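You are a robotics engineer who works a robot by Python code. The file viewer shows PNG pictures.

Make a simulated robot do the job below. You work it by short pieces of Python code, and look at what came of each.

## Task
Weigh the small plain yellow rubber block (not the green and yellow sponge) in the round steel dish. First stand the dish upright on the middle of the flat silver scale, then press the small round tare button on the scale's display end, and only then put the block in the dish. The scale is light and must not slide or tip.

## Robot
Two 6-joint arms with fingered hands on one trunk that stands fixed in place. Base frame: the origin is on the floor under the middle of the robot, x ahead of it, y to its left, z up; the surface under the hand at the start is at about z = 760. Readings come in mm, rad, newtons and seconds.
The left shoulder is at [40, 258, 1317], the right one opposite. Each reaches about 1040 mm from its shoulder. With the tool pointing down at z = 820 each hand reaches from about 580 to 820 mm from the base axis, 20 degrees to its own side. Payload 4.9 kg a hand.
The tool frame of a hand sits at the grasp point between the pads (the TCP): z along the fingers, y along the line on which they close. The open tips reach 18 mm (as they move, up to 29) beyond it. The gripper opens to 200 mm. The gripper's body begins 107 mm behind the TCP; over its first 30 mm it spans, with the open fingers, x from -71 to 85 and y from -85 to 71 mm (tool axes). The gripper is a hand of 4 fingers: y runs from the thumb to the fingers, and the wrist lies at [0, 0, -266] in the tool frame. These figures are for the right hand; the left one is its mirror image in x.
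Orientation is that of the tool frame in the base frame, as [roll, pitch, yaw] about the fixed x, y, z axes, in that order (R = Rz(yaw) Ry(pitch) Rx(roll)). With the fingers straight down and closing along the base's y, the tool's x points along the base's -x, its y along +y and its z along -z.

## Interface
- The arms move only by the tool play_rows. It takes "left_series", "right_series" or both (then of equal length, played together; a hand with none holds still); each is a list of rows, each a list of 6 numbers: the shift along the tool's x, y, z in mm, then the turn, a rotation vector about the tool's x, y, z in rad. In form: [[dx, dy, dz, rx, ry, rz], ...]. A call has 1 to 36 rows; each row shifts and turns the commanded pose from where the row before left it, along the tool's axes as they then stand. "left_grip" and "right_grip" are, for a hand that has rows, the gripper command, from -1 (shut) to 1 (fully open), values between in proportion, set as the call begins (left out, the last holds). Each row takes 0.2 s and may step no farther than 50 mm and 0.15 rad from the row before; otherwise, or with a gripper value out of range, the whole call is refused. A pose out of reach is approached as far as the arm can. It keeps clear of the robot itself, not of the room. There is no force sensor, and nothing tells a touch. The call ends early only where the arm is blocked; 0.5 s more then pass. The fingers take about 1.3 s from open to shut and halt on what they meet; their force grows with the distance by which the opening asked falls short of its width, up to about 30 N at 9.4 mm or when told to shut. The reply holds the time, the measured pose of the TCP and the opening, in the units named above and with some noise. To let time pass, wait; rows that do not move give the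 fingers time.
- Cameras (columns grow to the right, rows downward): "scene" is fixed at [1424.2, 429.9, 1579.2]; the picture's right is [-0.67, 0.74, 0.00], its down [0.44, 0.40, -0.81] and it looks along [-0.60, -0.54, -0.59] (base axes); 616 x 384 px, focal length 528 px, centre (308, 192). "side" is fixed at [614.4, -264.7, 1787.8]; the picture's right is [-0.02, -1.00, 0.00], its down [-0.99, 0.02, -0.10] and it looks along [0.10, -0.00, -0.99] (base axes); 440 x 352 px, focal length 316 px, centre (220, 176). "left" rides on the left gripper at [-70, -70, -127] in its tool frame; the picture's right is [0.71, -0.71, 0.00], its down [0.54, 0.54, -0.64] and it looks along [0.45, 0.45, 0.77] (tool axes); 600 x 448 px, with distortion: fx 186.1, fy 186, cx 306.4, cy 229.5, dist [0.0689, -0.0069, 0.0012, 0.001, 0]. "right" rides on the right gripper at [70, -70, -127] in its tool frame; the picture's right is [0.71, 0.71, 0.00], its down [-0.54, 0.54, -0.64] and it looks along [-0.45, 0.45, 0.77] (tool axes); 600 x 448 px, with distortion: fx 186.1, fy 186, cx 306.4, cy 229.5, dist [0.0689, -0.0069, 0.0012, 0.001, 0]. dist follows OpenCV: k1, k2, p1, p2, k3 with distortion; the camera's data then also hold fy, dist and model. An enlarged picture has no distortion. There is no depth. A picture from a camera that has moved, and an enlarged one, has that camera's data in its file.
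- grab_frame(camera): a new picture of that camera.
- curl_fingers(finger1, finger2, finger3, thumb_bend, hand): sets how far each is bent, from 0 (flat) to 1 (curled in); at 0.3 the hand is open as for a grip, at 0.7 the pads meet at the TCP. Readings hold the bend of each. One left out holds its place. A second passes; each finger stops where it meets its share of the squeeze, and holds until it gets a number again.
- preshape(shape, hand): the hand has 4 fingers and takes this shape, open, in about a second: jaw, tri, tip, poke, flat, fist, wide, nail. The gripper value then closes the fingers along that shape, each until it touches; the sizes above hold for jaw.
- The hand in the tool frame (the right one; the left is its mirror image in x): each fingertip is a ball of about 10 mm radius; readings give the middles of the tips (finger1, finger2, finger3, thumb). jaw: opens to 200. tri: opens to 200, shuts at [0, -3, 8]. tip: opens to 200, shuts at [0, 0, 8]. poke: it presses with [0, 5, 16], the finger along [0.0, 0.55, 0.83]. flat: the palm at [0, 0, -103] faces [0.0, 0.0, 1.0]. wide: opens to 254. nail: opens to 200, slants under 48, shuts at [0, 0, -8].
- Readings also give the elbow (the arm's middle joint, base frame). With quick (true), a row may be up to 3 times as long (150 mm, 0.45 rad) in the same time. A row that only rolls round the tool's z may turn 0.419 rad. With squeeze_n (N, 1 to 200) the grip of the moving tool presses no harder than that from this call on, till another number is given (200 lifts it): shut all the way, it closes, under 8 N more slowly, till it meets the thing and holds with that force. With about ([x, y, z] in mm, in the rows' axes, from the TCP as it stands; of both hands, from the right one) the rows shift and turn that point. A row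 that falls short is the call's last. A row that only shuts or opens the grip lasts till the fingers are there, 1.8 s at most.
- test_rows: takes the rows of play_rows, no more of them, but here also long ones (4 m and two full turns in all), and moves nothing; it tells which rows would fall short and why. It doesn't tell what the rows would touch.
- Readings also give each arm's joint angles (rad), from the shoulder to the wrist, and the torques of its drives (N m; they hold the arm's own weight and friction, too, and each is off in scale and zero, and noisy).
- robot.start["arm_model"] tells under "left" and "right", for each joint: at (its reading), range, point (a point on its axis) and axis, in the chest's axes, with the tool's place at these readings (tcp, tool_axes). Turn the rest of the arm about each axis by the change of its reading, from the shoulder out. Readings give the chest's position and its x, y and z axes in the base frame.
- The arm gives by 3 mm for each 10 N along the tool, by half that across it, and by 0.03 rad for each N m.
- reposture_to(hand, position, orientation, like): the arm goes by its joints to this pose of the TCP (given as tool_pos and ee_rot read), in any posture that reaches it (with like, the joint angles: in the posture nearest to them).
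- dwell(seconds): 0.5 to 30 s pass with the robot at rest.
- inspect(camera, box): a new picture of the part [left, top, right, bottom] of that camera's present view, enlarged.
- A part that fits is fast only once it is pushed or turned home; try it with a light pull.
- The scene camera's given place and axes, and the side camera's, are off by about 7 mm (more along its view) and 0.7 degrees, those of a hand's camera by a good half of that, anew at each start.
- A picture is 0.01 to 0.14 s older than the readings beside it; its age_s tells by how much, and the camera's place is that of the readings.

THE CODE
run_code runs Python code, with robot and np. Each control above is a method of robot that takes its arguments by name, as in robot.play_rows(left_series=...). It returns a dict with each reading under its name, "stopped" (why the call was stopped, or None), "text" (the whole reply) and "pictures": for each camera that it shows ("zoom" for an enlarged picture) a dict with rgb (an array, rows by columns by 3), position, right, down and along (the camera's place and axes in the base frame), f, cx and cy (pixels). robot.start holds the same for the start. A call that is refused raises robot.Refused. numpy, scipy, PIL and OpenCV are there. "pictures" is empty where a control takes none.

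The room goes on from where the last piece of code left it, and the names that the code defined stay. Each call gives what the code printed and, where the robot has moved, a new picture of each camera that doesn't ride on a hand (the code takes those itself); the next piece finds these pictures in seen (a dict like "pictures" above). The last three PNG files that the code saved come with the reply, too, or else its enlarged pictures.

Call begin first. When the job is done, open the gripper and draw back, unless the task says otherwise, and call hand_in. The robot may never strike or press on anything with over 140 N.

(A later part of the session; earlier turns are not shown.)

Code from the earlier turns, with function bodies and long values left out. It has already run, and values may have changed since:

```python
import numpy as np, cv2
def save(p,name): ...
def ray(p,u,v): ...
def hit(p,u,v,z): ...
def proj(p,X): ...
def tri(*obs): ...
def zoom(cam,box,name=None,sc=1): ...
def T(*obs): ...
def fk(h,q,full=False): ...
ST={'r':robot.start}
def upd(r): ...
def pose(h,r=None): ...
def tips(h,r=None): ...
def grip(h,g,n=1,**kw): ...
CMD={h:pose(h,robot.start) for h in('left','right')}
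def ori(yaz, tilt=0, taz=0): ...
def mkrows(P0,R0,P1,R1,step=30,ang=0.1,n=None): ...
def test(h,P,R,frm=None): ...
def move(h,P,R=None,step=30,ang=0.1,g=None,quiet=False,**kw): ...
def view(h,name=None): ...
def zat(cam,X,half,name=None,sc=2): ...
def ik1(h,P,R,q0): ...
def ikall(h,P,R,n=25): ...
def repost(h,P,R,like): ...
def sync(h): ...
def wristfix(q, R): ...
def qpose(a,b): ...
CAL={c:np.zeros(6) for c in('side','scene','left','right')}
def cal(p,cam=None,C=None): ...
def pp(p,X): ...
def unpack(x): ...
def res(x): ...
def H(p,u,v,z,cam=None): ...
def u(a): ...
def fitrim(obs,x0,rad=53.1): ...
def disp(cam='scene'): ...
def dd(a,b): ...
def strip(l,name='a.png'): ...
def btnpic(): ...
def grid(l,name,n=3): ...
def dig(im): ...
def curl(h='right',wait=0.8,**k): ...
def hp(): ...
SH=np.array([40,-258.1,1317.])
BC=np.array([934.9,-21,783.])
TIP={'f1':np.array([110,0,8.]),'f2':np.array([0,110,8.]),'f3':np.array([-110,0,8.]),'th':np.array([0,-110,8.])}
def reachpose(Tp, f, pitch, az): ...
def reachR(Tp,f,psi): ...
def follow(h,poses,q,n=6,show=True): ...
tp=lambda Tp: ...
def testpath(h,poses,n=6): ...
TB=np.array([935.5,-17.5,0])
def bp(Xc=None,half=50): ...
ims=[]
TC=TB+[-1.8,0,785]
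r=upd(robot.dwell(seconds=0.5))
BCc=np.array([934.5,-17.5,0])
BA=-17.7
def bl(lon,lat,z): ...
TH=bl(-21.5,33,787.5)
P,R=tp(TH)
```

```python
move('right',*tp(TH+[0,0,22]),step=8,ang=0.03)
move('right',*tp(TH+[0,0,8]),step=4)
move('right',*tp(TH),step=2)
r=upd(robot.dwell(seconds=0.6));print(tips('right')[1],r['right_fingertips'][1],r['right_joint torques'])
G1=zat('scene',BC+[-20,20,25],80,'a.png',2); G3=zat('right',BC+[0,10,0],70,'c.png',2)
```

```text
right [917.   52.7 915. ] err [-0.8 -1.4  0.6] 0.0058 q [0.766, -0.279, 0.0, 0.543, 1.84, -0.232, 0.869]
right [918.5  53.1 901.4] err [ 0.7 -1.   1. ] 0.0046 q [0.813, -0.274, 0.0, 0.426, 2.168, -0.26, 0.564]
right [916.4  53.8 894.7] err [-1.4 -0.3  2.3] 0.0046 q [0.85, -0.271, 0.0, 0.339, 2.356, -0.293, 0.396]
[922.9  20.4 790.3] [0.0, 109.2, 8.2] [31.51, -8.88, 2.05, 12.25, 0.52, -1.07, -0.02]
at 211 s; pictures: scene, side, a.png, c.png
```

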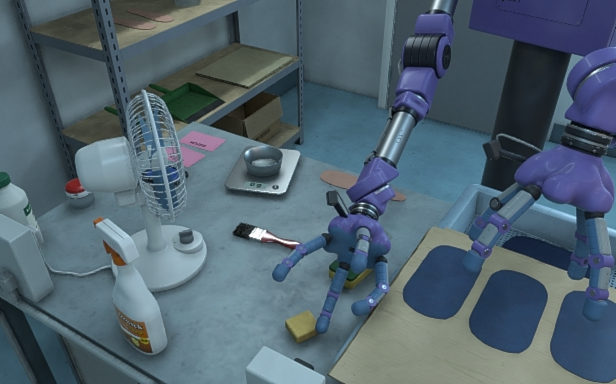

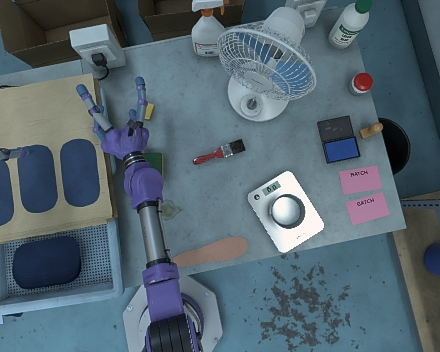

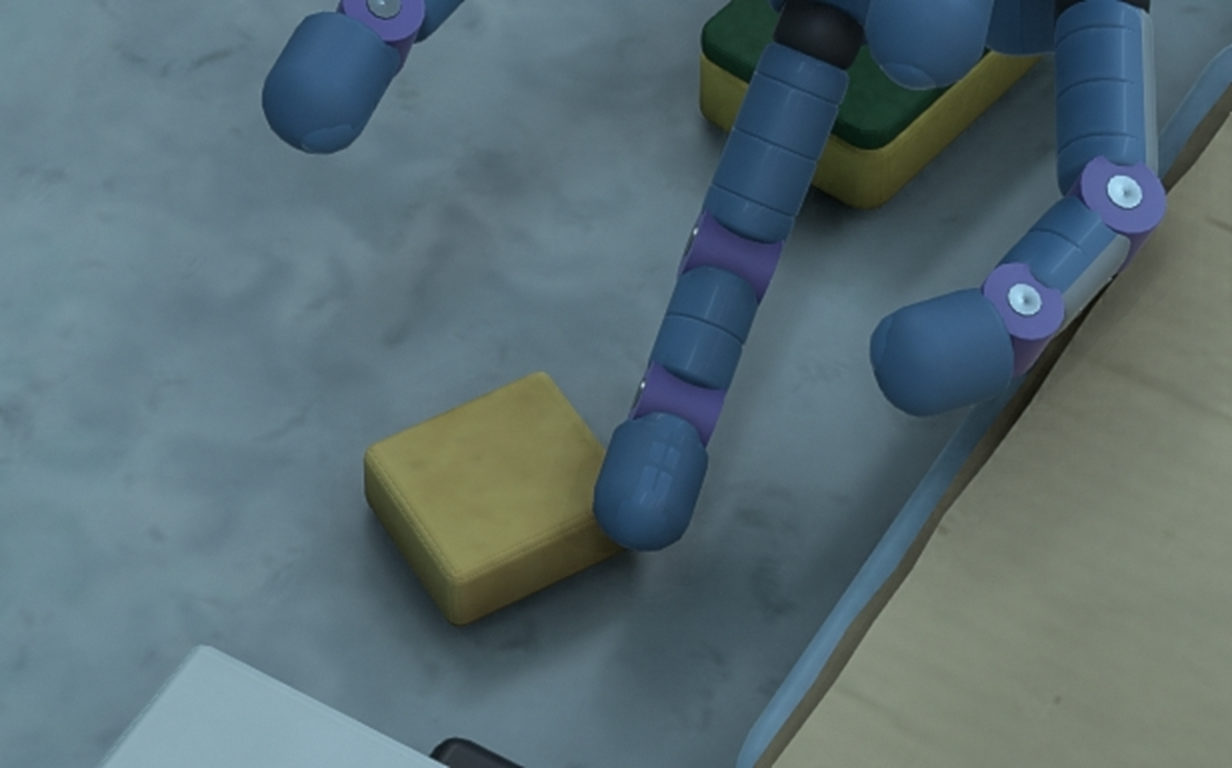

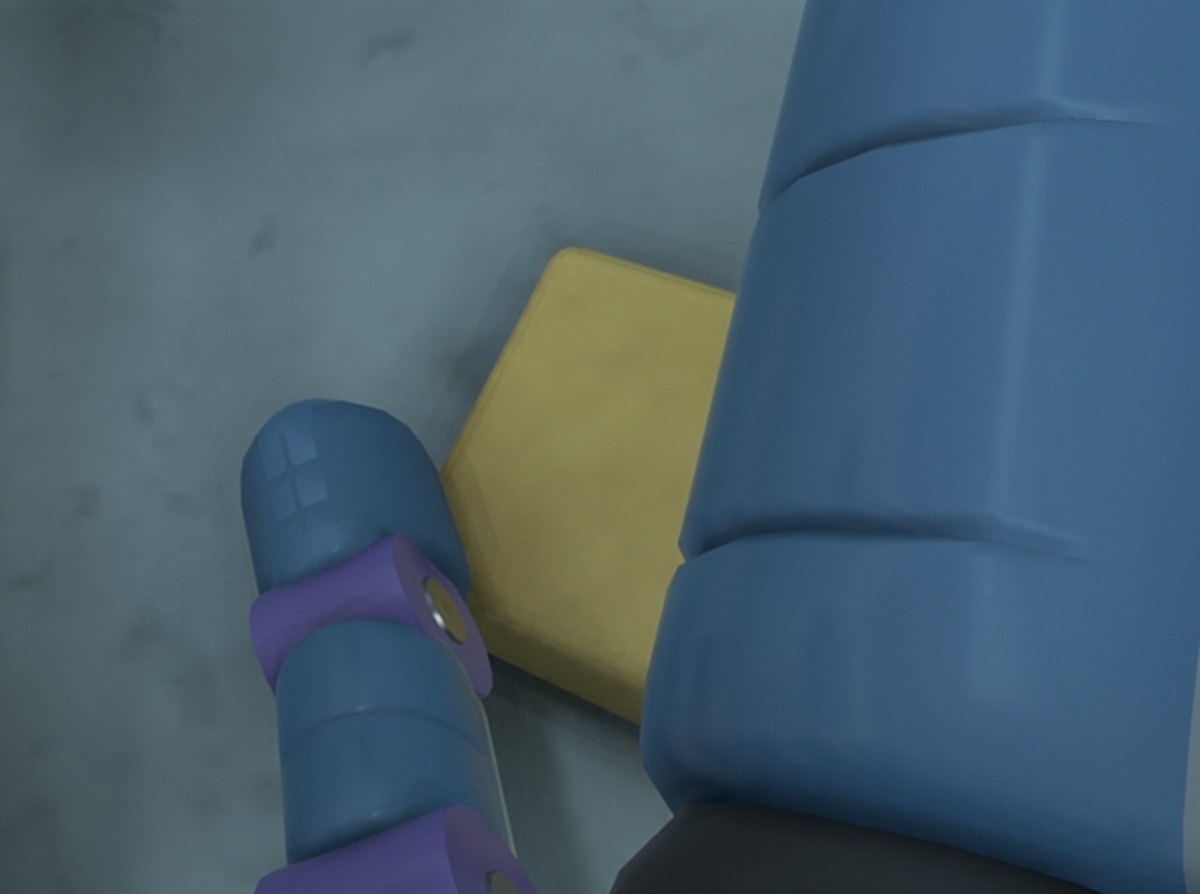

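```python
from scipy.optimize import minimize
def boxpts(x,y,a,L=53.5,W=48.5,z0=761.5,z1=783,r=3):
    pts=[]
    for sx,sy in((1,1),(1,-1),(-1,-1),(-1,1)):
        for t in np.linspace(0,np.pi/2,4):
            for z,rr in((z0+2,r),(z1-2,r),(z1,1),(z0,1)):
                pts.append(np.array([x,y,z])+sx*(L/2-r+rr*np.cos(t))*u(a)+sy*(W/2-r+rr*np.sin(t))*u(a+90))
    return np.array(pts)
BP=np.array([934.5,-17.5,-17.7]);CAL0={k:v.copy() for k,v in CAL.items()}
def fitblock(half=45,keep=True):
    global BP
    z=zat('scene',np.r_[BP[:2],780],half);q=cal(z,'scene',CAL0);im=np.asarray(z['rgb']).astype(np.uint8);f=im.astype(float)
    Y=((f[...,0]-f[...,2])>8).astype(np.uint8)
    n_,lab,st,cen=cv2.connectedComponentsWithStats(Y);c0=pp(q,np.r_[BP[:2],775])[0]
    k=min([i for i in range(1,n_) if st[i,4]>400],key=lambda i:np.linalg.norm(cen[i]-c0));Y=(lab==k).astype(float)
    F=cv2.dilate(((f[...,2]>1.12*f[...,1])&(f[...,2]>1.45*f[...,0])|(f[...,2]>1.4*f[...,1])).astype(np.uint8),np.ones((5,5)))==0
    Yb=cv2.GaussianBlur(Y,(0,0),1.5)
    def cost(x):
        m=np.zeros(Y.shape,np.uint8);cv2.fillConvexPoly(m,cv2.convexHull((pp(q,boxpts(*x))*16).astype(np.int32)),255,cv2.LINE_AA,4)
        return np.sum(((m/255.-Yb)**2)[F])
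    best=min((minimize(cost,x0,method='Nelder-Mead',options=dict(initial_simplex=np.vstack([x0,x0+np.eye(3)*5]),xatol=.1,fatol=1)) for x0 in (BP,BP+[-5,-5,20])),key=lambda s:s.fun)
    BP=best.x;im=im.copy();cv2.polylines(im,[cv2.convexHull(pp(q,boxpts(*BP)).astype(np.int32))],True,(255,0,0),1)
    if keep: ims.append(cv2.resize(im,(462,288)))
    return BP.round(1),round(best.fun),round(float(np.linalg.norm(BP[:2]-SH[:2])),1)
ims=[];print(fitblock())
TC=TH+[0,-3,-3]
for k in (0,4,8,12):
    move('right',*tp(TC+k*u(238)),step=2,quiet=True); r=upd(robot.dwell(seconds=0.5))
    print(k,tips('right')[1],r['right_fingertips'][1],r['right_joint torques'][:2],r['right_joint angles'][3],fitblock())
grid(ims,'a.png')
```

```text
(array([932.7, -19.3, -18.1]), 216, 924.0)
0 [925.4  18.2 788.8] [0.3, 107.3, 8.9] [30.75, -7.28] 0.291 (array([932.9, -19.6, -18.5]), 207, 924.2)
4 [923.3  16.1 790.6] [0.0, 106.1, 9.1] [29.45, -7.83] 0.384 (array([931.8, -21.8, -16.5]), 206, 922.6)
8 [921.   12.3 790.3] [-0.2, 106.7, 8.8] [29.92, -8.3] 0.442 (array([930.8, -24. , -14.2]), 209, 921.1)
12 [918.4   8.5 790.1] [0.0, 106.2, 9.3] [30.05, -8.38] 0.49 (array([929.7, -26.7, -12. ]), 207, 919.3)
at 216 s; pictures: scene, side, a.png
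```

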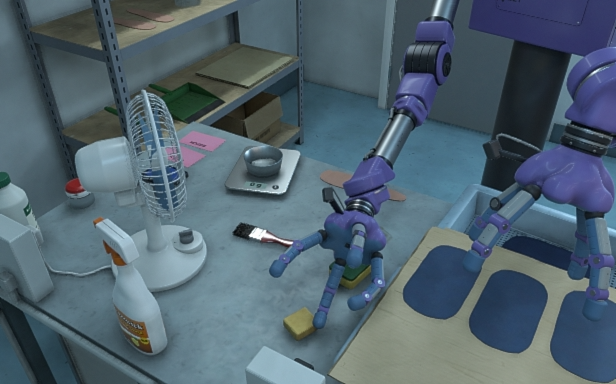

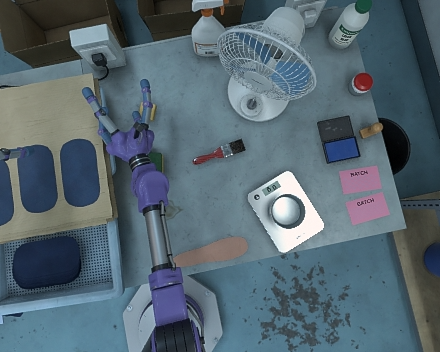

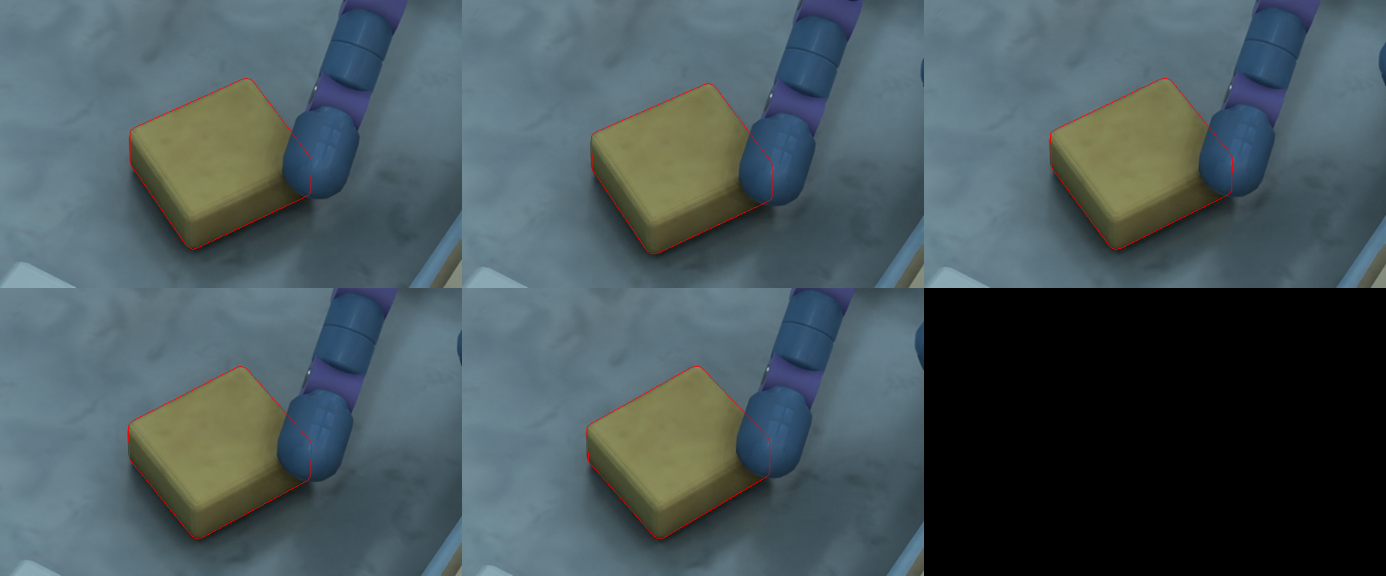

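```python
BIAS=np.array([1.5,1.5,0])
def bl(lon,lat,z):
    b=BP+BIAS; return np.array([b[0],b[1],z])+lon*u(b[2])+lat*u(b[2]+90)
def wd(Tp): P,R=tp(Tp); return np.linalg.norm(P-266*R[:,2]-SH)
def tipcmd(): P,R=CMD['right']; return P+R@TIP['f2']
def pull(az,Ls,step=3):
    T_=tipcmd()
    for k in Ls:
        move('right',*tp(T_+k*u(az)),step=step,quiet=True); r=upd(robot.dwell(seconds=0.5))
        print(k,tips('right')[1],r['right_fingertips'][1],r['right_joint torques'][:2],r['right_joint angles'][3],fitblock())
ims=[]
move('right',*tp(tipcmd()+[0,6,4]),step=3,quiet=True)
lon=10
while wd(bl(lon,31,784.5))>772.3: lon-=0.5
print(lon,bl(lon,31,784.5))
move('right',*tp(bl(lon-3,38,789)),step=3,quiet=True)
move('right',*tp(bl(lon,31,784.5)),step=2,quiet=True)
pull(240,(0,8,16,24))
grid(ims,'a.png')
```

```text
-12.0 [925.89946119   7.61866419 784.5       ]
0 [926.9  10.  788.1] [-0.5, 107.3, 9.2] [30.06, -6.95] 0.347 (array([929.8, -26.7, -12.3]), 189, 919.4)
8 [9.224e+02 8.000e-01 7.887e+02] [0.6, 107.1, 8.7] [30.34, -8.63] 0.459 (array([927.4, -33.5,  -9.6]), 204, 915.3)
16 [918.5  -5.5 790.1] [0.6, 107.1, 8.7] [30.08, -8.58] 0.538 (array([924. , -40.9,  -8.7]), 184, 910.3)
24 [914.  -13.8 788.9] [0.6, 107.1, 8.7] [29.89, -8.13] 0.604 (array([921.1, -47.9,  -5.8]), 197, 905.8)
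at 225 s; pictures: scene, side, a.png
```

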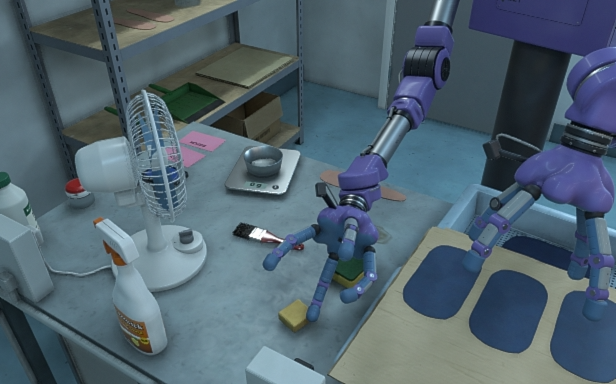

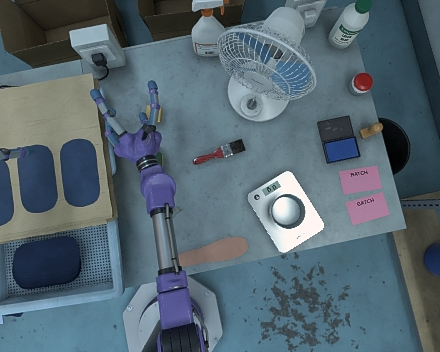

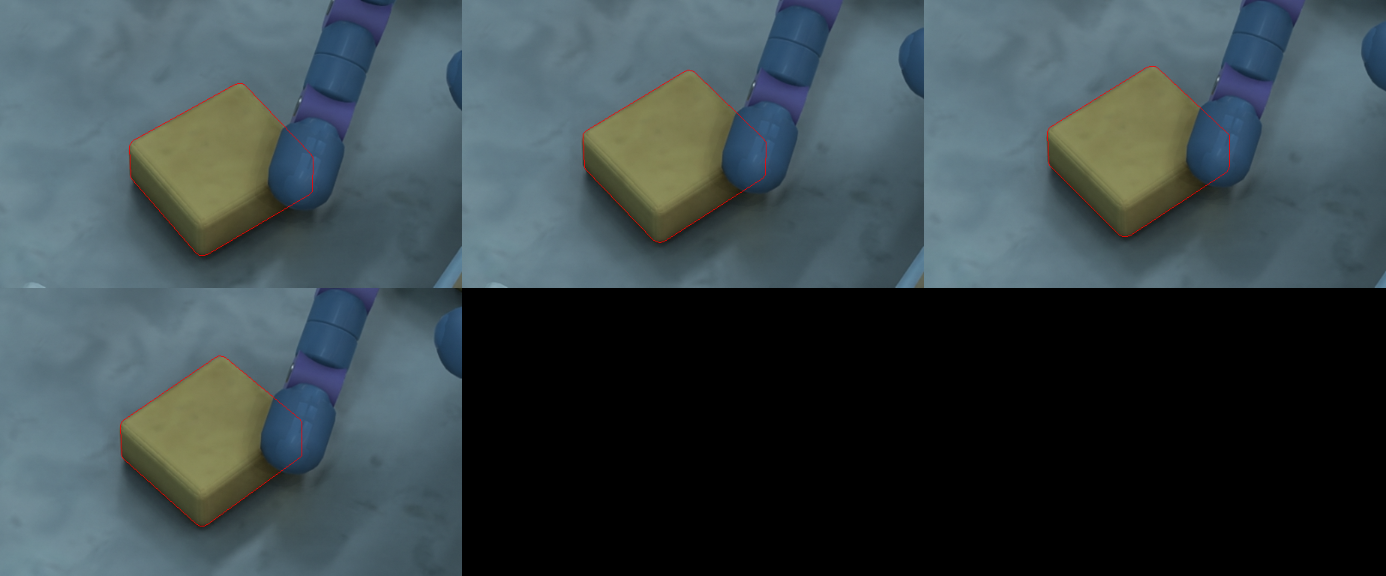

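```python
ims=[]
move('right',*tp(tipcmd()+[0,7,4]),step=3,quiet=True)
lon=12
while wd(bl(lon,31,784.5))>772.0: lon-=0.5
print(lon,bl(lon,31,784.5))
move('right',*tp(bl(lon-3,38,789)),step=3,quiet=True)
move('right',*tp(bl(lon,31,784.5)),step=2,quiet=True)
pull(236,(0,10,20,30,40,50))
grid(ims,'a.png')
```

```text
6.5 [932.15121873 -16.21357345 784.5       ]
0 [931.6 -14.3 787.7] [-1.0, 106.7, 9.1] [30.64, -6.37] 0.368 (array([921.2, -48.1,  -5.8]), 195, 905.9)
10 [926.3 -23.1 788.5] [-0.3, 107.0, 9.0] [30.74, -7.84] 0.485 (array([917.8, -57.4,  -4. ]), 182, 900.4)
20 [922.1 -31.6 788. ] [-0.2, 108.2, 9.3] [29.93, -7.59] 0.572 (array([914. , -66.4,  -2.8]), 173, 894.8)
30 [915.2 -41.  787.3] [-0.2, 108.2, 9.3] [30.29, -8.22] 0.654 (array([ 9.101e+02, -7.470e+01, -2.000e-01]), 184, 889.3)
40 [909.8 -46.4 786.6] [-0.2, 108.2, 9.3] [28.31, -6.31] 0.712 (array([907.7, -82. ,   1.7]), 184, 885.3)
50 [903.7 -56.8 788.2] [-0.2, 108.2, 9.3] [28.94, -7.32] 0.771 (array([904.5, -91.1,   5.3]), 187, 880.5)
at 238 s; pictures: scene, side, a.png
```

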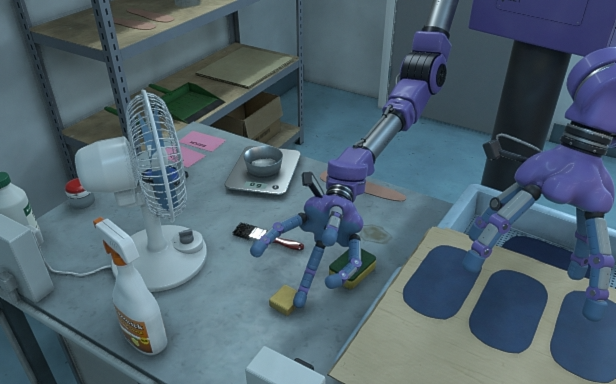

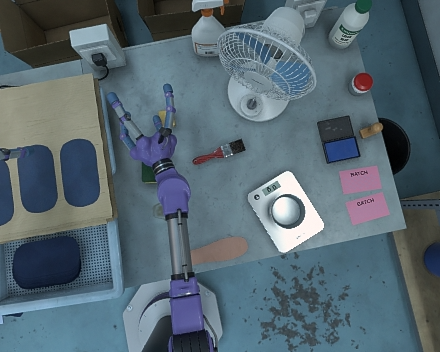

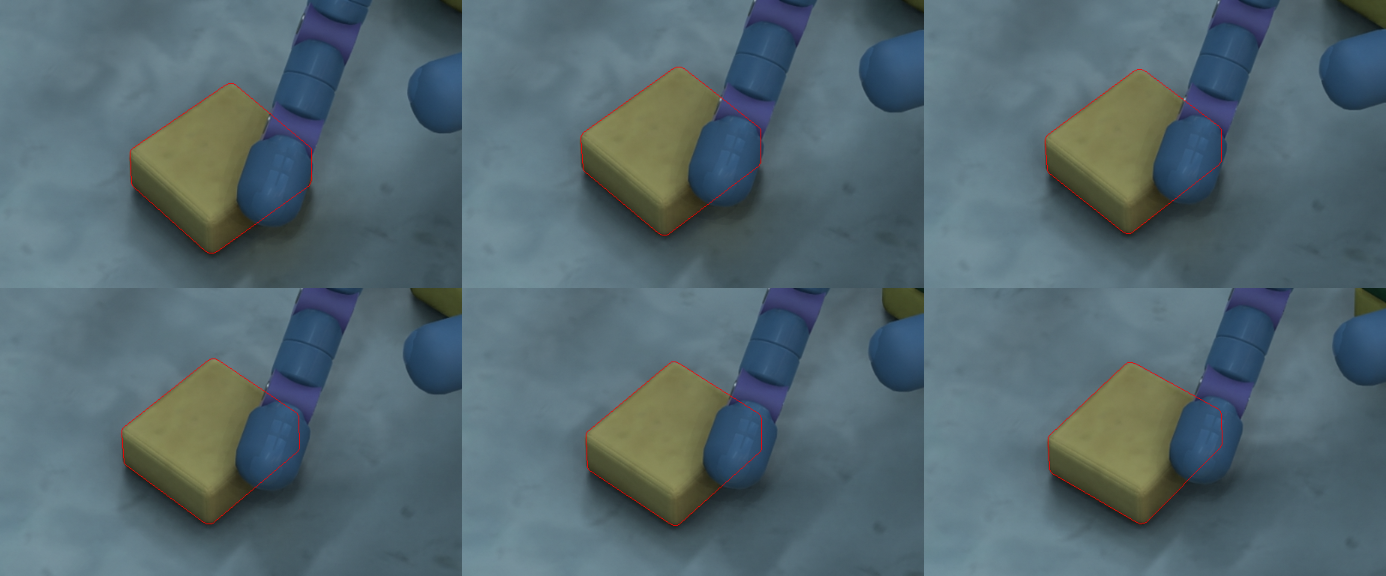

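```python
ims=[]
move('right',*tp(tipcmd()+[0,5,14]),step=4,quiet=True)
Th=bl(36,15,784);print(Th,wd(Th))
print(testpath('right',[tp(Th+[0,0,16]),tp(Th),tp(Th+90*u(211))]))
move('right',*tp(Th+[0,0,16]),step=5,quiet=True)
move('right',*tp(Th),step=3,quiet=True)
pull(211,(0,10,25,40))
grid(ims,'a.png')
```

```text
[940.45540909 -71.32827471 784.        ] 769.224824804041
every row is in reach
0 [942.2 -71.  788.8] [0.8, 106.6, 9.3] [29.89, -5.96] 0.414 (array([904. , -90.5,   4.8]), 5898, 880.1)
10 [934.1 -75.1 790.1] [0.8, 105.0, 10.1] [28.78, -5.58] 0.546 (array([900.7, -84.8,  31.2]), 5189, 878.0)
25 [920.4 -81.6 790.9] [0.8, 105.0, 10.1] [27.7, -5.45] 0.684 (array([888.9, -91.4,  31.2]), 5312, 865.1)
40 [906.  -90.8 791.3] [1.0, 104.1, 9.2] [26.31, -5.68] 0.799 (array([ 876.7, -106.8,  103.1]), 2273, 850.3)
at 249 s; pictures: scene, side, a.png
```

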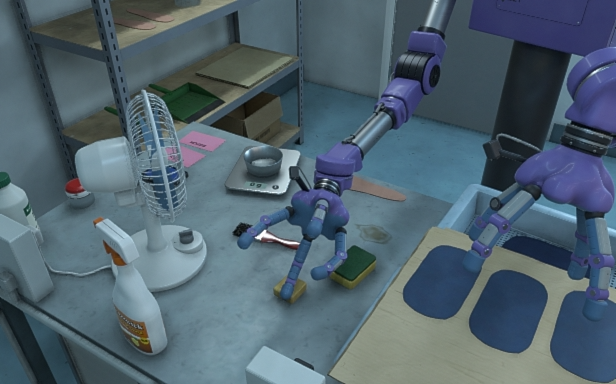

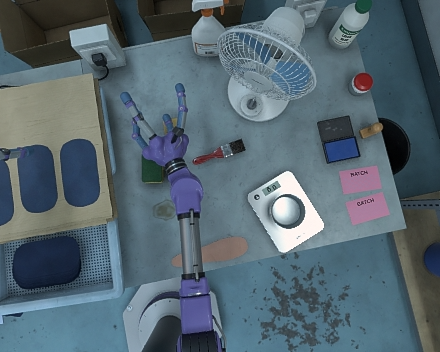

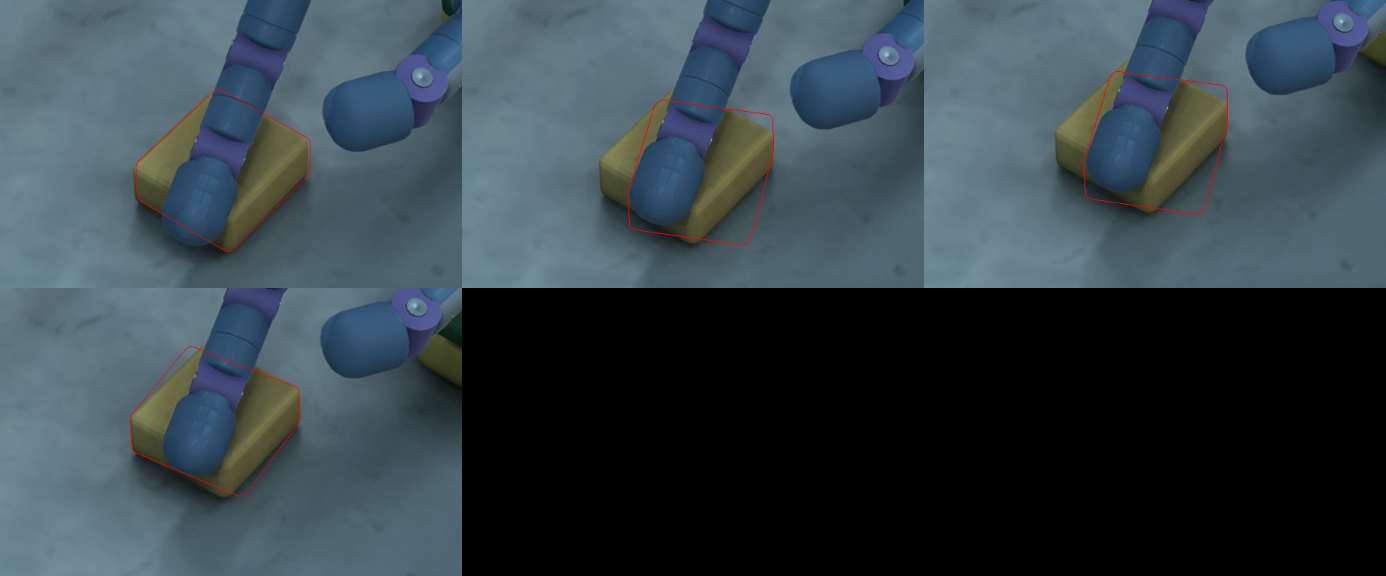

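```python
ims=[];T_=tipcmd()
for k in (16,32,48):
    move('right',*tp(T_+k*u(216)),step=3,quiet=True); r=upd(robot.dwell(seconds=0.5))
    print(k,tips('right')[1],r['right_fingertips'][1],r['right_joint torques'][:2]);bp(tips('right')[1]+[-30,-15,-5])
T_=tipcmd()
move('right',*tp(T_+[3,1,15]),step=4,quiet=True)
move('right',*tp(T_+[3,-10,75]),step=15)
upd(robot.dwell(seconds=0.5))
BP=np.array([838,-136,5.]);print(fitblock())
grid(ims,'a.png'); H1=zat('right',np.r_[BP[:2],780],80,'b.png',2)
```

```text
16 [893.4 -99.1 791.8] [1.0, 104.1, 9.2] [24.98, -4.67]
32 [ 881.2 -106.3  791.5] [-0.1, 103.9, 10.0] [24.58, -4.5]
48 [ 868.3 -117.1  790.4] [-0.1, 103.9, 10.0] [23.12, -4.52]
right [861.8 -99.3 965.1] err [-2.3 -2.7  1.2] 0.0062 q [0.433, -0.089, 0.0, 1.251, 1.058, -0.569, 1.981]
(array([ 836.8, -136.7,    8.7]), 222, 806.0)
at 259 s; pictures: scene, side, a.png, b.png
```

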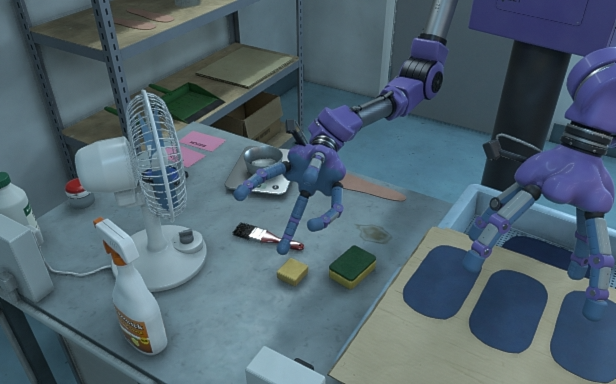

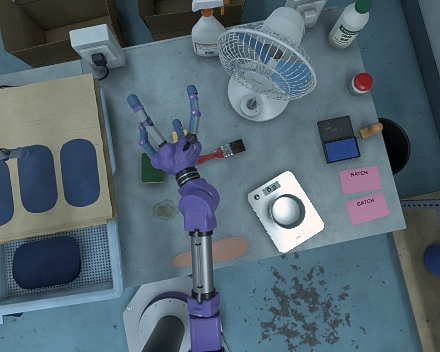

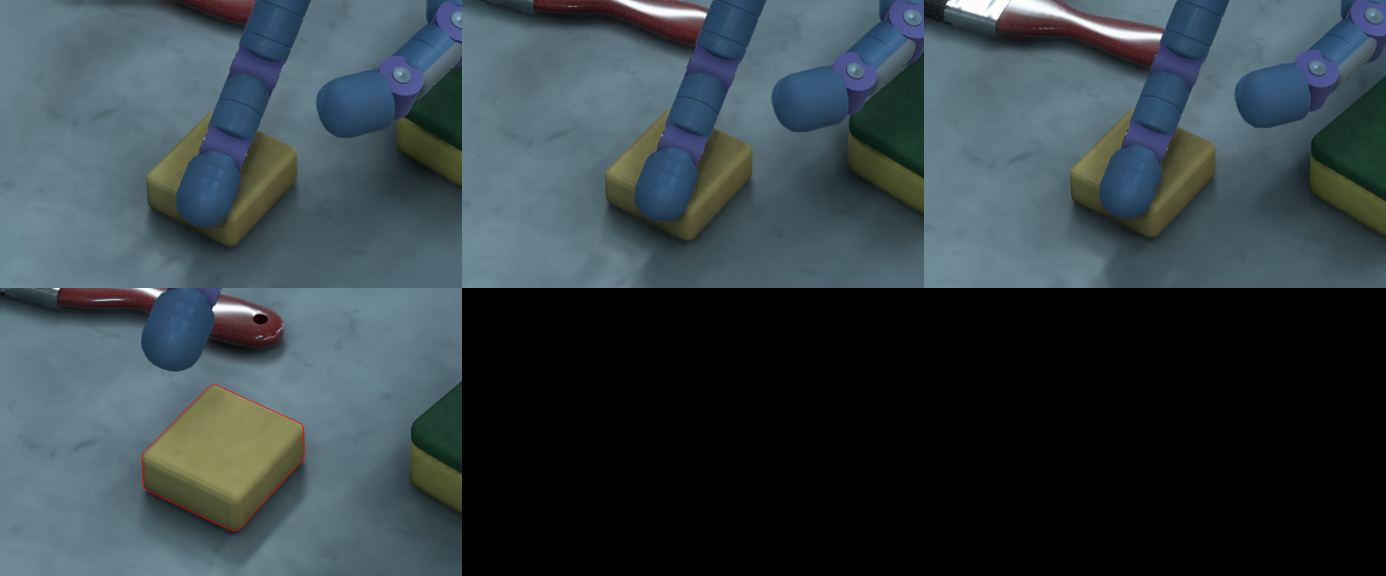

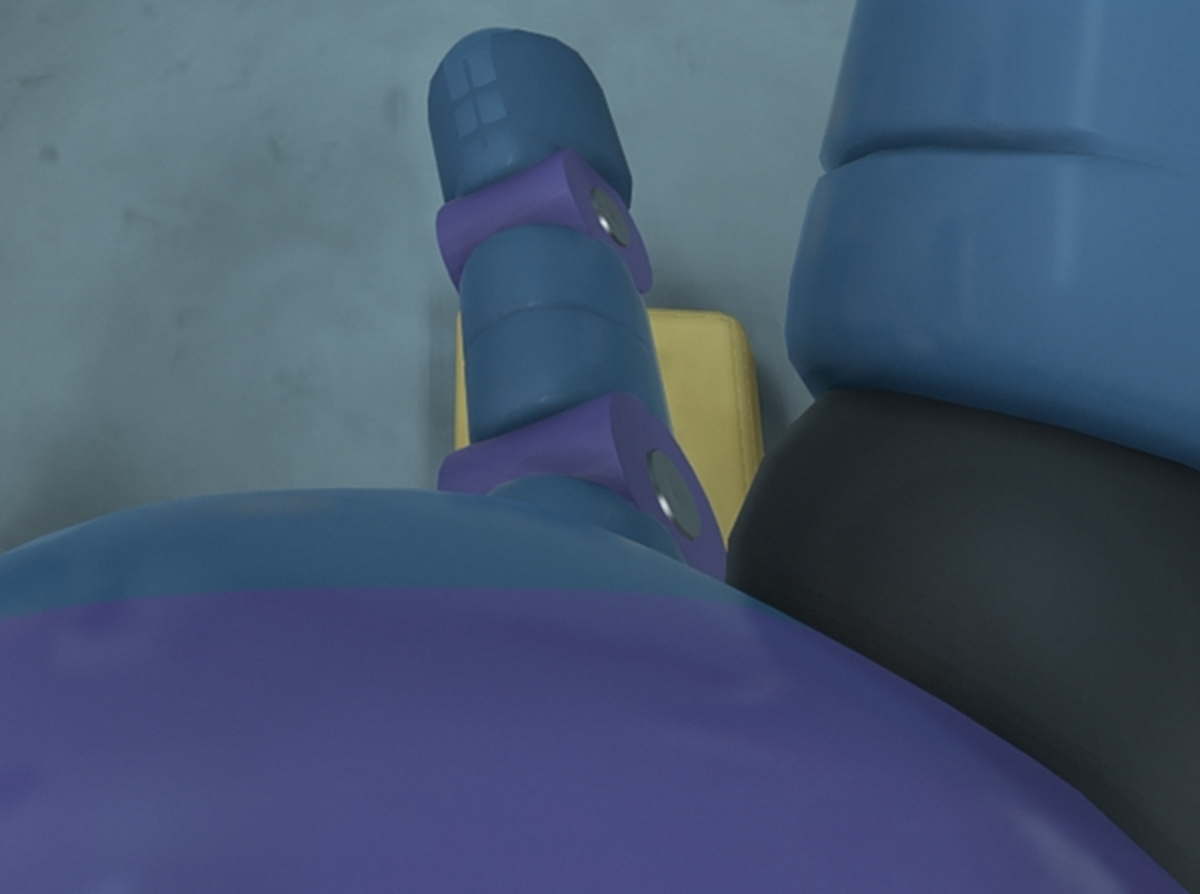

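```python
BK=np.array([838.3,-135.2,783.]);BA=8.7
RK=ori(BA-90,22,BA)
PH=np.array([745,-200,900.])
print(testpath('right',[(PH,RK)],16),testpath('right',[(PH,RK),(BK+[0,0,50],RK),(BK+[0,0,5],RK)],10))
qs=follow('right',[CMD['right'],(PH,RK),(BK+[0,0,5],RK)],np.array(ST['r']['right_joint angles']),6)
for q in qs[:6]:
    P,R=fk('right',q);print((np.array(ST['r']['right_fingertips'])@R.T+P).round().tolist())
```

```text
every row is in reach every row is in reach
[ 844. -114.  953.] [ 0.43 -0.05  0.    1.33  0.91 -0.83  2.13] 0.0 0.0
[ 824. -131.  943.] [ 0.45 -0.02  0.    1.39  0.86 -1.09  2.19] 0.0 0.0
[ 805. -148.  932.] [ 0.48 -0.01  0.    1.42  0.83 -1.35  2.2 ] 0.0 0.0
[ 785. -166.  921.] [ 0.52 -0.02  0.    1.43  0.78 -1.58  2.19] 0.0 0.0
[ 765. -183.  911.] [ 0.55 -0.05  0.    1.42  0.71 -1.78  2.15] 0.0 0.0
[ 745. -200.  900.] [ 0.57 -0.09  0.    1.4   0.6  -1.94  2.08] 0.0 0.0

[ 761. -189.  881.] [ 0.6  -0.11  0.    1.31  0.54 -1.84  2.04] 0.0 0.0
[ 776. -178.  863.] [ 0.63 -0.12  0.    1.2   0.48 -1.75  2.  ] 0.0 0.0
[ 792. -168.  844.] [ 0.68 -0.13  0.    1.08  0.43 -1.64  1.97] 0.0 0.0
[ 807. -157.  825.] [ 0.73 -0.14  0.    0.94  0.38 -1.53  1.95] 0.0 0.0
[ 823. -146.  807.] [ 0.8  -0.14  0.    0.76  0.32 -1.41  1.92] 0.0 0.0
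[ 838. -135.  788.] [ 0.92 -0.15  0.    0.51  0.26 -1.24  1.89] 0.0 0.0

[[912.0, -190.0, 996.0], [845.0, -168.0, 858.0], [831.0, -84.0, 936.0], [856.0, -54.0, 1043.0]]
[[903.0, -191.0, 993.0], [824.0, -203.0, 860.0], [807.0, -107.0, 921.0], [837.0, -53.0, 1018.0]]
[[893.0, -189.0, 985.0], [805.0, -235.0, 866.0], [783.0, -131.0, 908.0], [815.0, -56.0, 989.0]]
[[880.0, -187.0, 973.0], [789.0, -264.0, 874.0], [760.0, -156.0, 897.0], [789.0, -63.0, 957.0]]
[[866.0, -185.0, 955.0], [776.0, -288.0, 884.0], [737.0, -180.0, 887.0], [762.0, -75.0, 925.0]]
[[849.0, -184.0, 934.0], [765.0, -307.0, 893.0], [715.0, -205.0, 879.0], [732.0, -92.0, 893.0]]
at 259 s; pictures: scene, side
```

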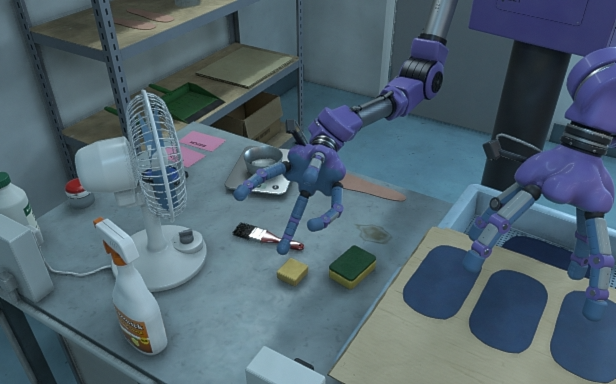

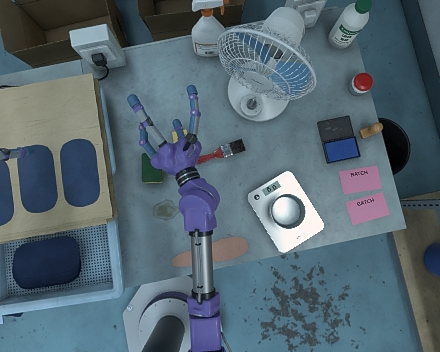

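```python
move('right',PH,RK,step=20,ang=0.08)
ims=[]
upd(robot.preshape(shape='jaw',hand='right'));upd(robot.dwell(seconds=0.5))
upd(robot.preshape(shape='flat',hand='right'));r=upd(robot.dwell(seconds=0.8));print(r['right_fingertips'],r['right_bend']);hp()
for i in range(2): curl(finger1=0.3,thumb_bend=0.52,wait=0.5);hp()
for i in range(3): curl(finger3=1.0,wait=0.5);hp()
grid(ims,'a.png')
```

```text
right [ 741.9 -199.9  900.3] err [-3.1  0.1  0.3] 0.006 q [0.562, -0.089, 0.0, 1.415, 0.607, -1.95, 2.077]
[[33.0, 5.2, 19.3], [-0.4, 36.7, 19.7], [-32.0, 3.9, 19.2], [0.1, 27.9, -10.5]] [0.57, 0.55, 0.57, 0.78]
{'finger1': 0.3, 'thumb_bend': 0.52} [0.45, 0.57, 0.57, 0.31] [[68.8, -0.2, 18.7], [-0.7, 33.2, 19.5], [-32.0, 3.9, 19.2], [0.1, -27.9, 13.8]]
{'finger1': 0.3, 'thumb_bend': 0.52} [0.3, 0.57, 0.57, 0.52] [[109.5, -0.2, 8.2], [-0.7, 33.2, 19.5], [-32.0, 3.9, 19.2], [0.1, -53.6, 8.2]]
{'finger3': 1.0} [0.3, 0.57, 0.77, 0.52] [[109.5, -0.2, 8.2], [-0.7, 33.2, 19.5], [11.0, -0.1, -2.1], [0.1, -53.6, 8.2]]
{'finger3': 1.0} [0.3, 0.57, 0.88, 0.52] [[109.5, -0.2, 8.2], [-0.7, 33.2, 19.5], [26.0, 0.6, -25.9], [0.1, -53.6, 8.2]]
{'finger3': 1.0} [0.3, 0.57, 0.98, 0.52] [[109.5, -0.2, 8.2], [-0.7, 33.2, 19.5], [26.6, -0.7, -54.8], [0.1, -53.6, 8.2]]
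at 275 s; pictures: scene, side, a.png
```

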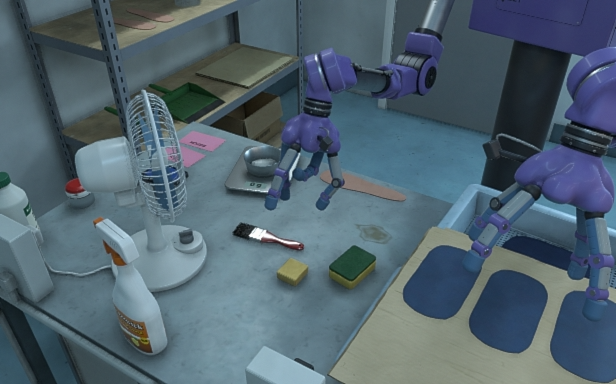

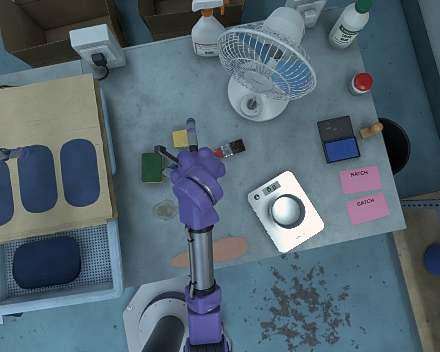

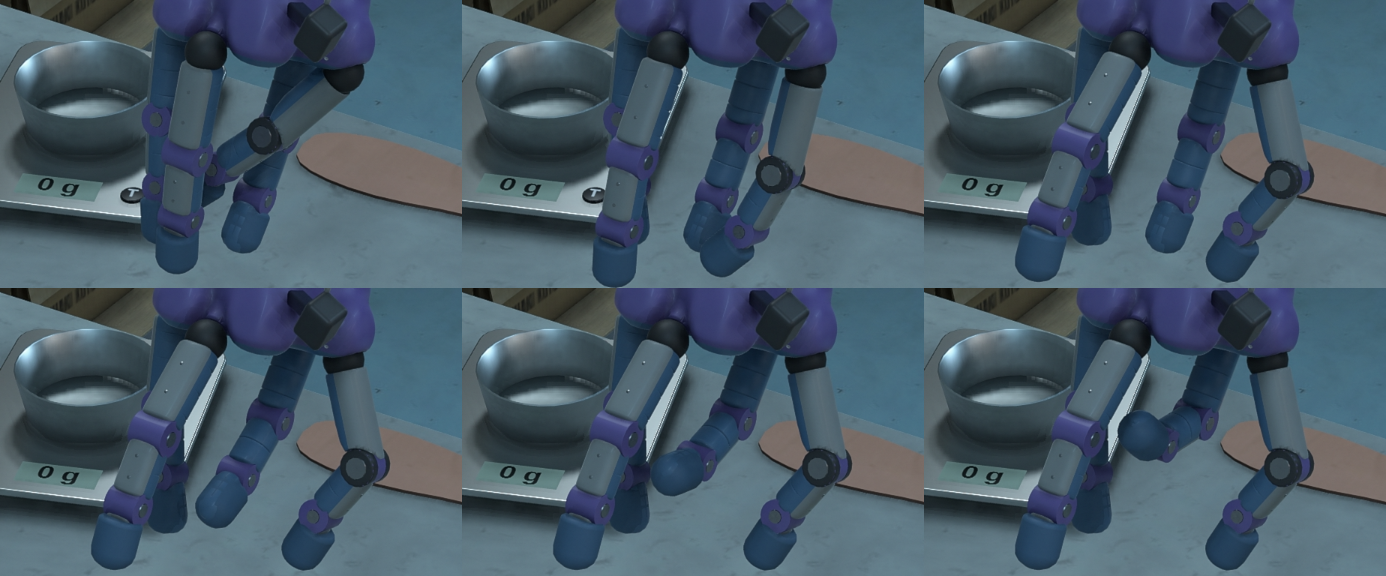

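```python
grip_set=upd(robot.play_rows(right_series=[[0]*6],squeeze_n=8))
curl(finger3=1.0,thumb_bend=0.56,wait=0.5); r=curl(thumb_bend=0.56,wait=0.5)
F2T=np.array([-0.5,33.4,19.5]);THT=np.array([0,-34,8.])
yg=F2T-THT;yg[0]=0;yg/=np.linalg.norm(yg);TG=np.stack([[1,0,0],yg,np.cross([1,0,0],yg)],1)
def gpose(f2w,RGw):
    R=RGw@TG.T; return np.array(f2w,float)-R@F2T,R
RGw=ori(BA-90,22,BA)
f2w=np.r_[BK[:2],777.5]+(24.3+10+5)*u(BA-90)
P,R=gpose(f2w,RGw);print(P,np.linalg.norm(P-266*R[:,2]-SH),testpath('right',[gpose(f2w+[-10,0,45],RGw),(P,R)],10))
move('right',*gpose(f2w+[-10,0,45],RGw),step=15)
upd(robot.dwell(seconds=0.6));print(tips('right'))
H1=zat('right',BK,80,'b.png',2);H2=zat('scene',BK+[0,0,20],55,'a.png',2)
```

```text
{'finger3': 1.0, 'thumb_bend': 0.56} [0.3, 0.57, 1.0, 0.56] [[109.5, -0.2, 8.2], [-0.7, 33.2, 19.5], [26.4, -0.1, -56.8], [-0.6, -44.9, 7.6]]
{'thumb_bend': 0.56} [0.3, 0.57, 1.0, 0.56] [[109.5, -0.2, 8.2], [-0.7, 33.2, 19.5], [26.4, -0.1, -56.8], [-0.6, -44.9, 7.6]]
[ 834.18884482 -138.96119068  790.30124802] 760.9350413154049 every row is in reach
right [ 820.9 -142.3  836.9] err [-3.3 -3.3  1.6] 0.0027 q [0.805, -0.22, 0.0, 0.817, 0.106, -1.491, 2.054]
[[ 925.  -127.4  871.3]
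 [ 830.9 -176.9  824.2]
 [ 823.1 -131.9  898.9]
 [ 819.5  -98.7  822.9]]
at 281 s; pictures: scene, side, b.png, a.png
```

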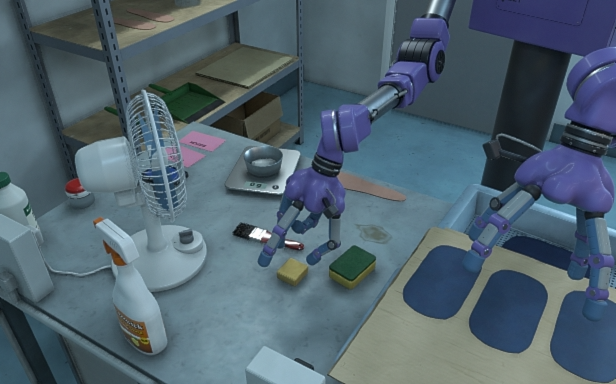

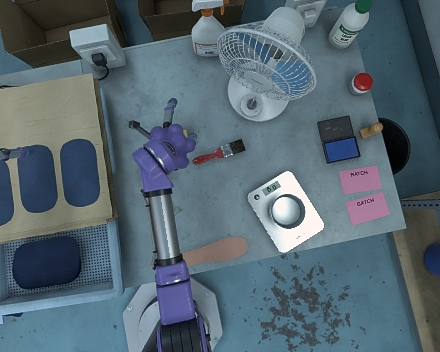

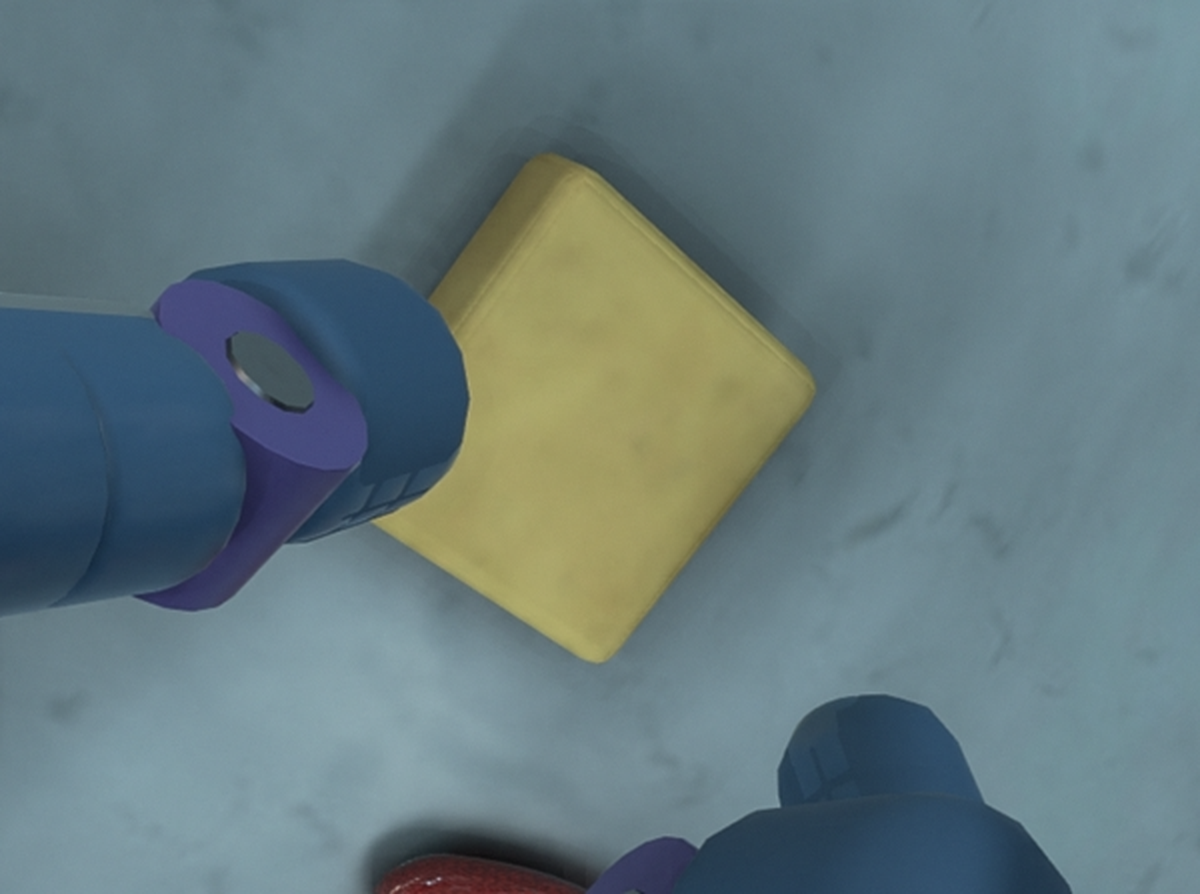

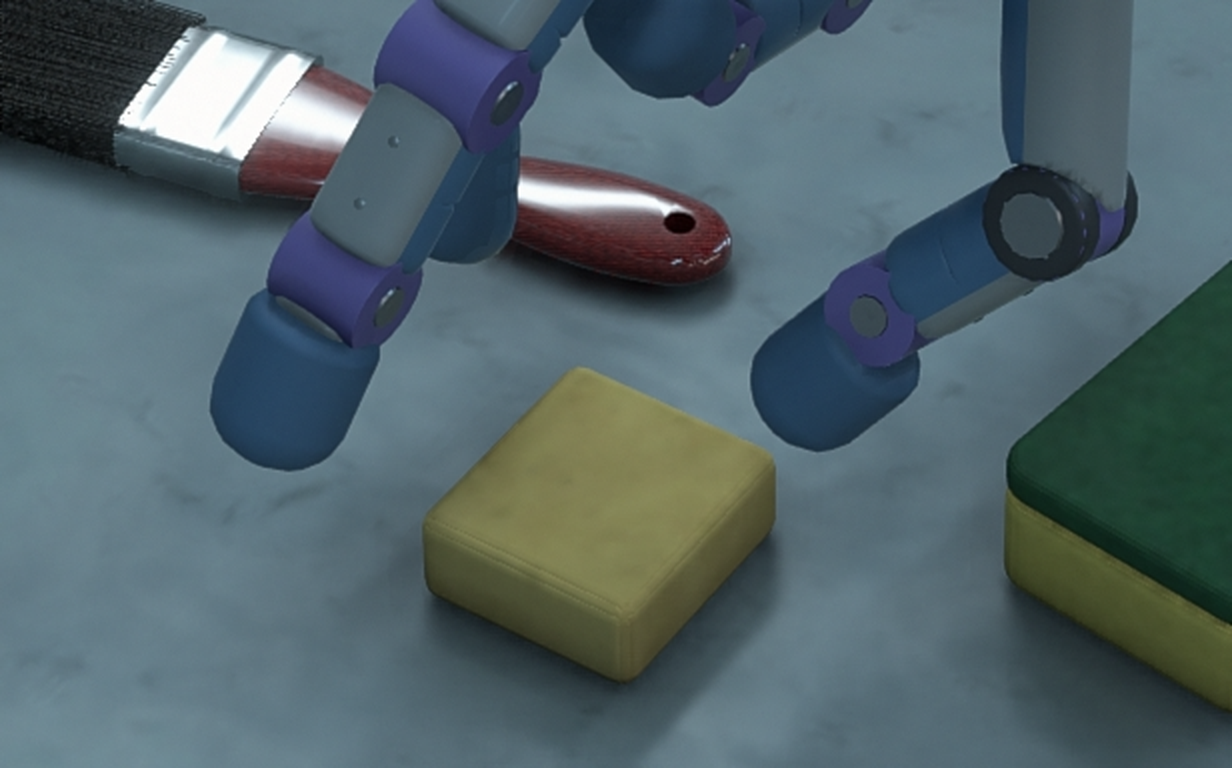

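```python
H1['cam']='right';H2['cam']='scene'
cs=[H(H1,a,b,782) for a,b in[(578,178),(812,388),(600,658)]];print(np.round(cs,1))
print([T((cal(H1),*a),(cal(H2),*b)) for a,b in [((578,178),(625,612)),((812,388),(427,520)),((600,658),(582,369))]])
Bc=(cs[0]+cs[2])/2;v=cs[1]-cs[2];print(Bc,np.degrees(np.arctan2(v[1],v[0])),np.linalg.norm(v),np.linalg.norm(cs[0]-cs[1]))
CMD['right']=(CMD['right'][0]+[-2.5,-2.2,1.0],CMD['right'][1])
BK=np.r_[Bc[:2],783];BA=float(np.degrees(np.arctan2(v[1],v[0])));RGw=ori(BA-90,22,BA)
f2w=np.r_[BK[:2],777]+(24.3+10+4.5)*u(BA-90)
move('right',*gpose(f2w+[-2,0,22],RGw),step=6)
upd(robot.dwell(seconds=0.5));tq=tips('right');print([(round((t-BK)@u(BA),1),round((t-BK)@u(BA+90),1),t[2]) for t in tq[[1,3]]])
H1=zat('right',BK,80,'b.png',2);H2=zat('scene',BK+[0,0,10],45,'a.png',2)
```

```text
[[ 859.7 -108.9  782. ]
 [ 866.8 -154.1  782. ]
 [ 816.7 -161.4  782. ]]
[(array([ 859.5, -108.6,  783.3]), [0.1, 0.1]), (array([ 866.7, -153.9,  782.9]), [0.3, 0.3]), (array([ 816.9, -160.1,  784. ]), [0.1, 0.1])]
[ 838.21151439 -135.12400827  782.        ] 8.253603318622025 50.5431608270437 45.769809239045756
right [ 834.4 -136.7  812. ] err [2.4 1.7 0.2] 0.0078 q [0.864, -0.213, 0.0, 0.651, 0.058, -1.358, 2.058]
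[(np.float64(-1.7), np.float64(-36.3), np.float64(800.1)), (np.float64(-1.2), np.float64(42.6), np.float64(799.3))]
at 282 s; pictures: scene, side, b.png, a.png
```

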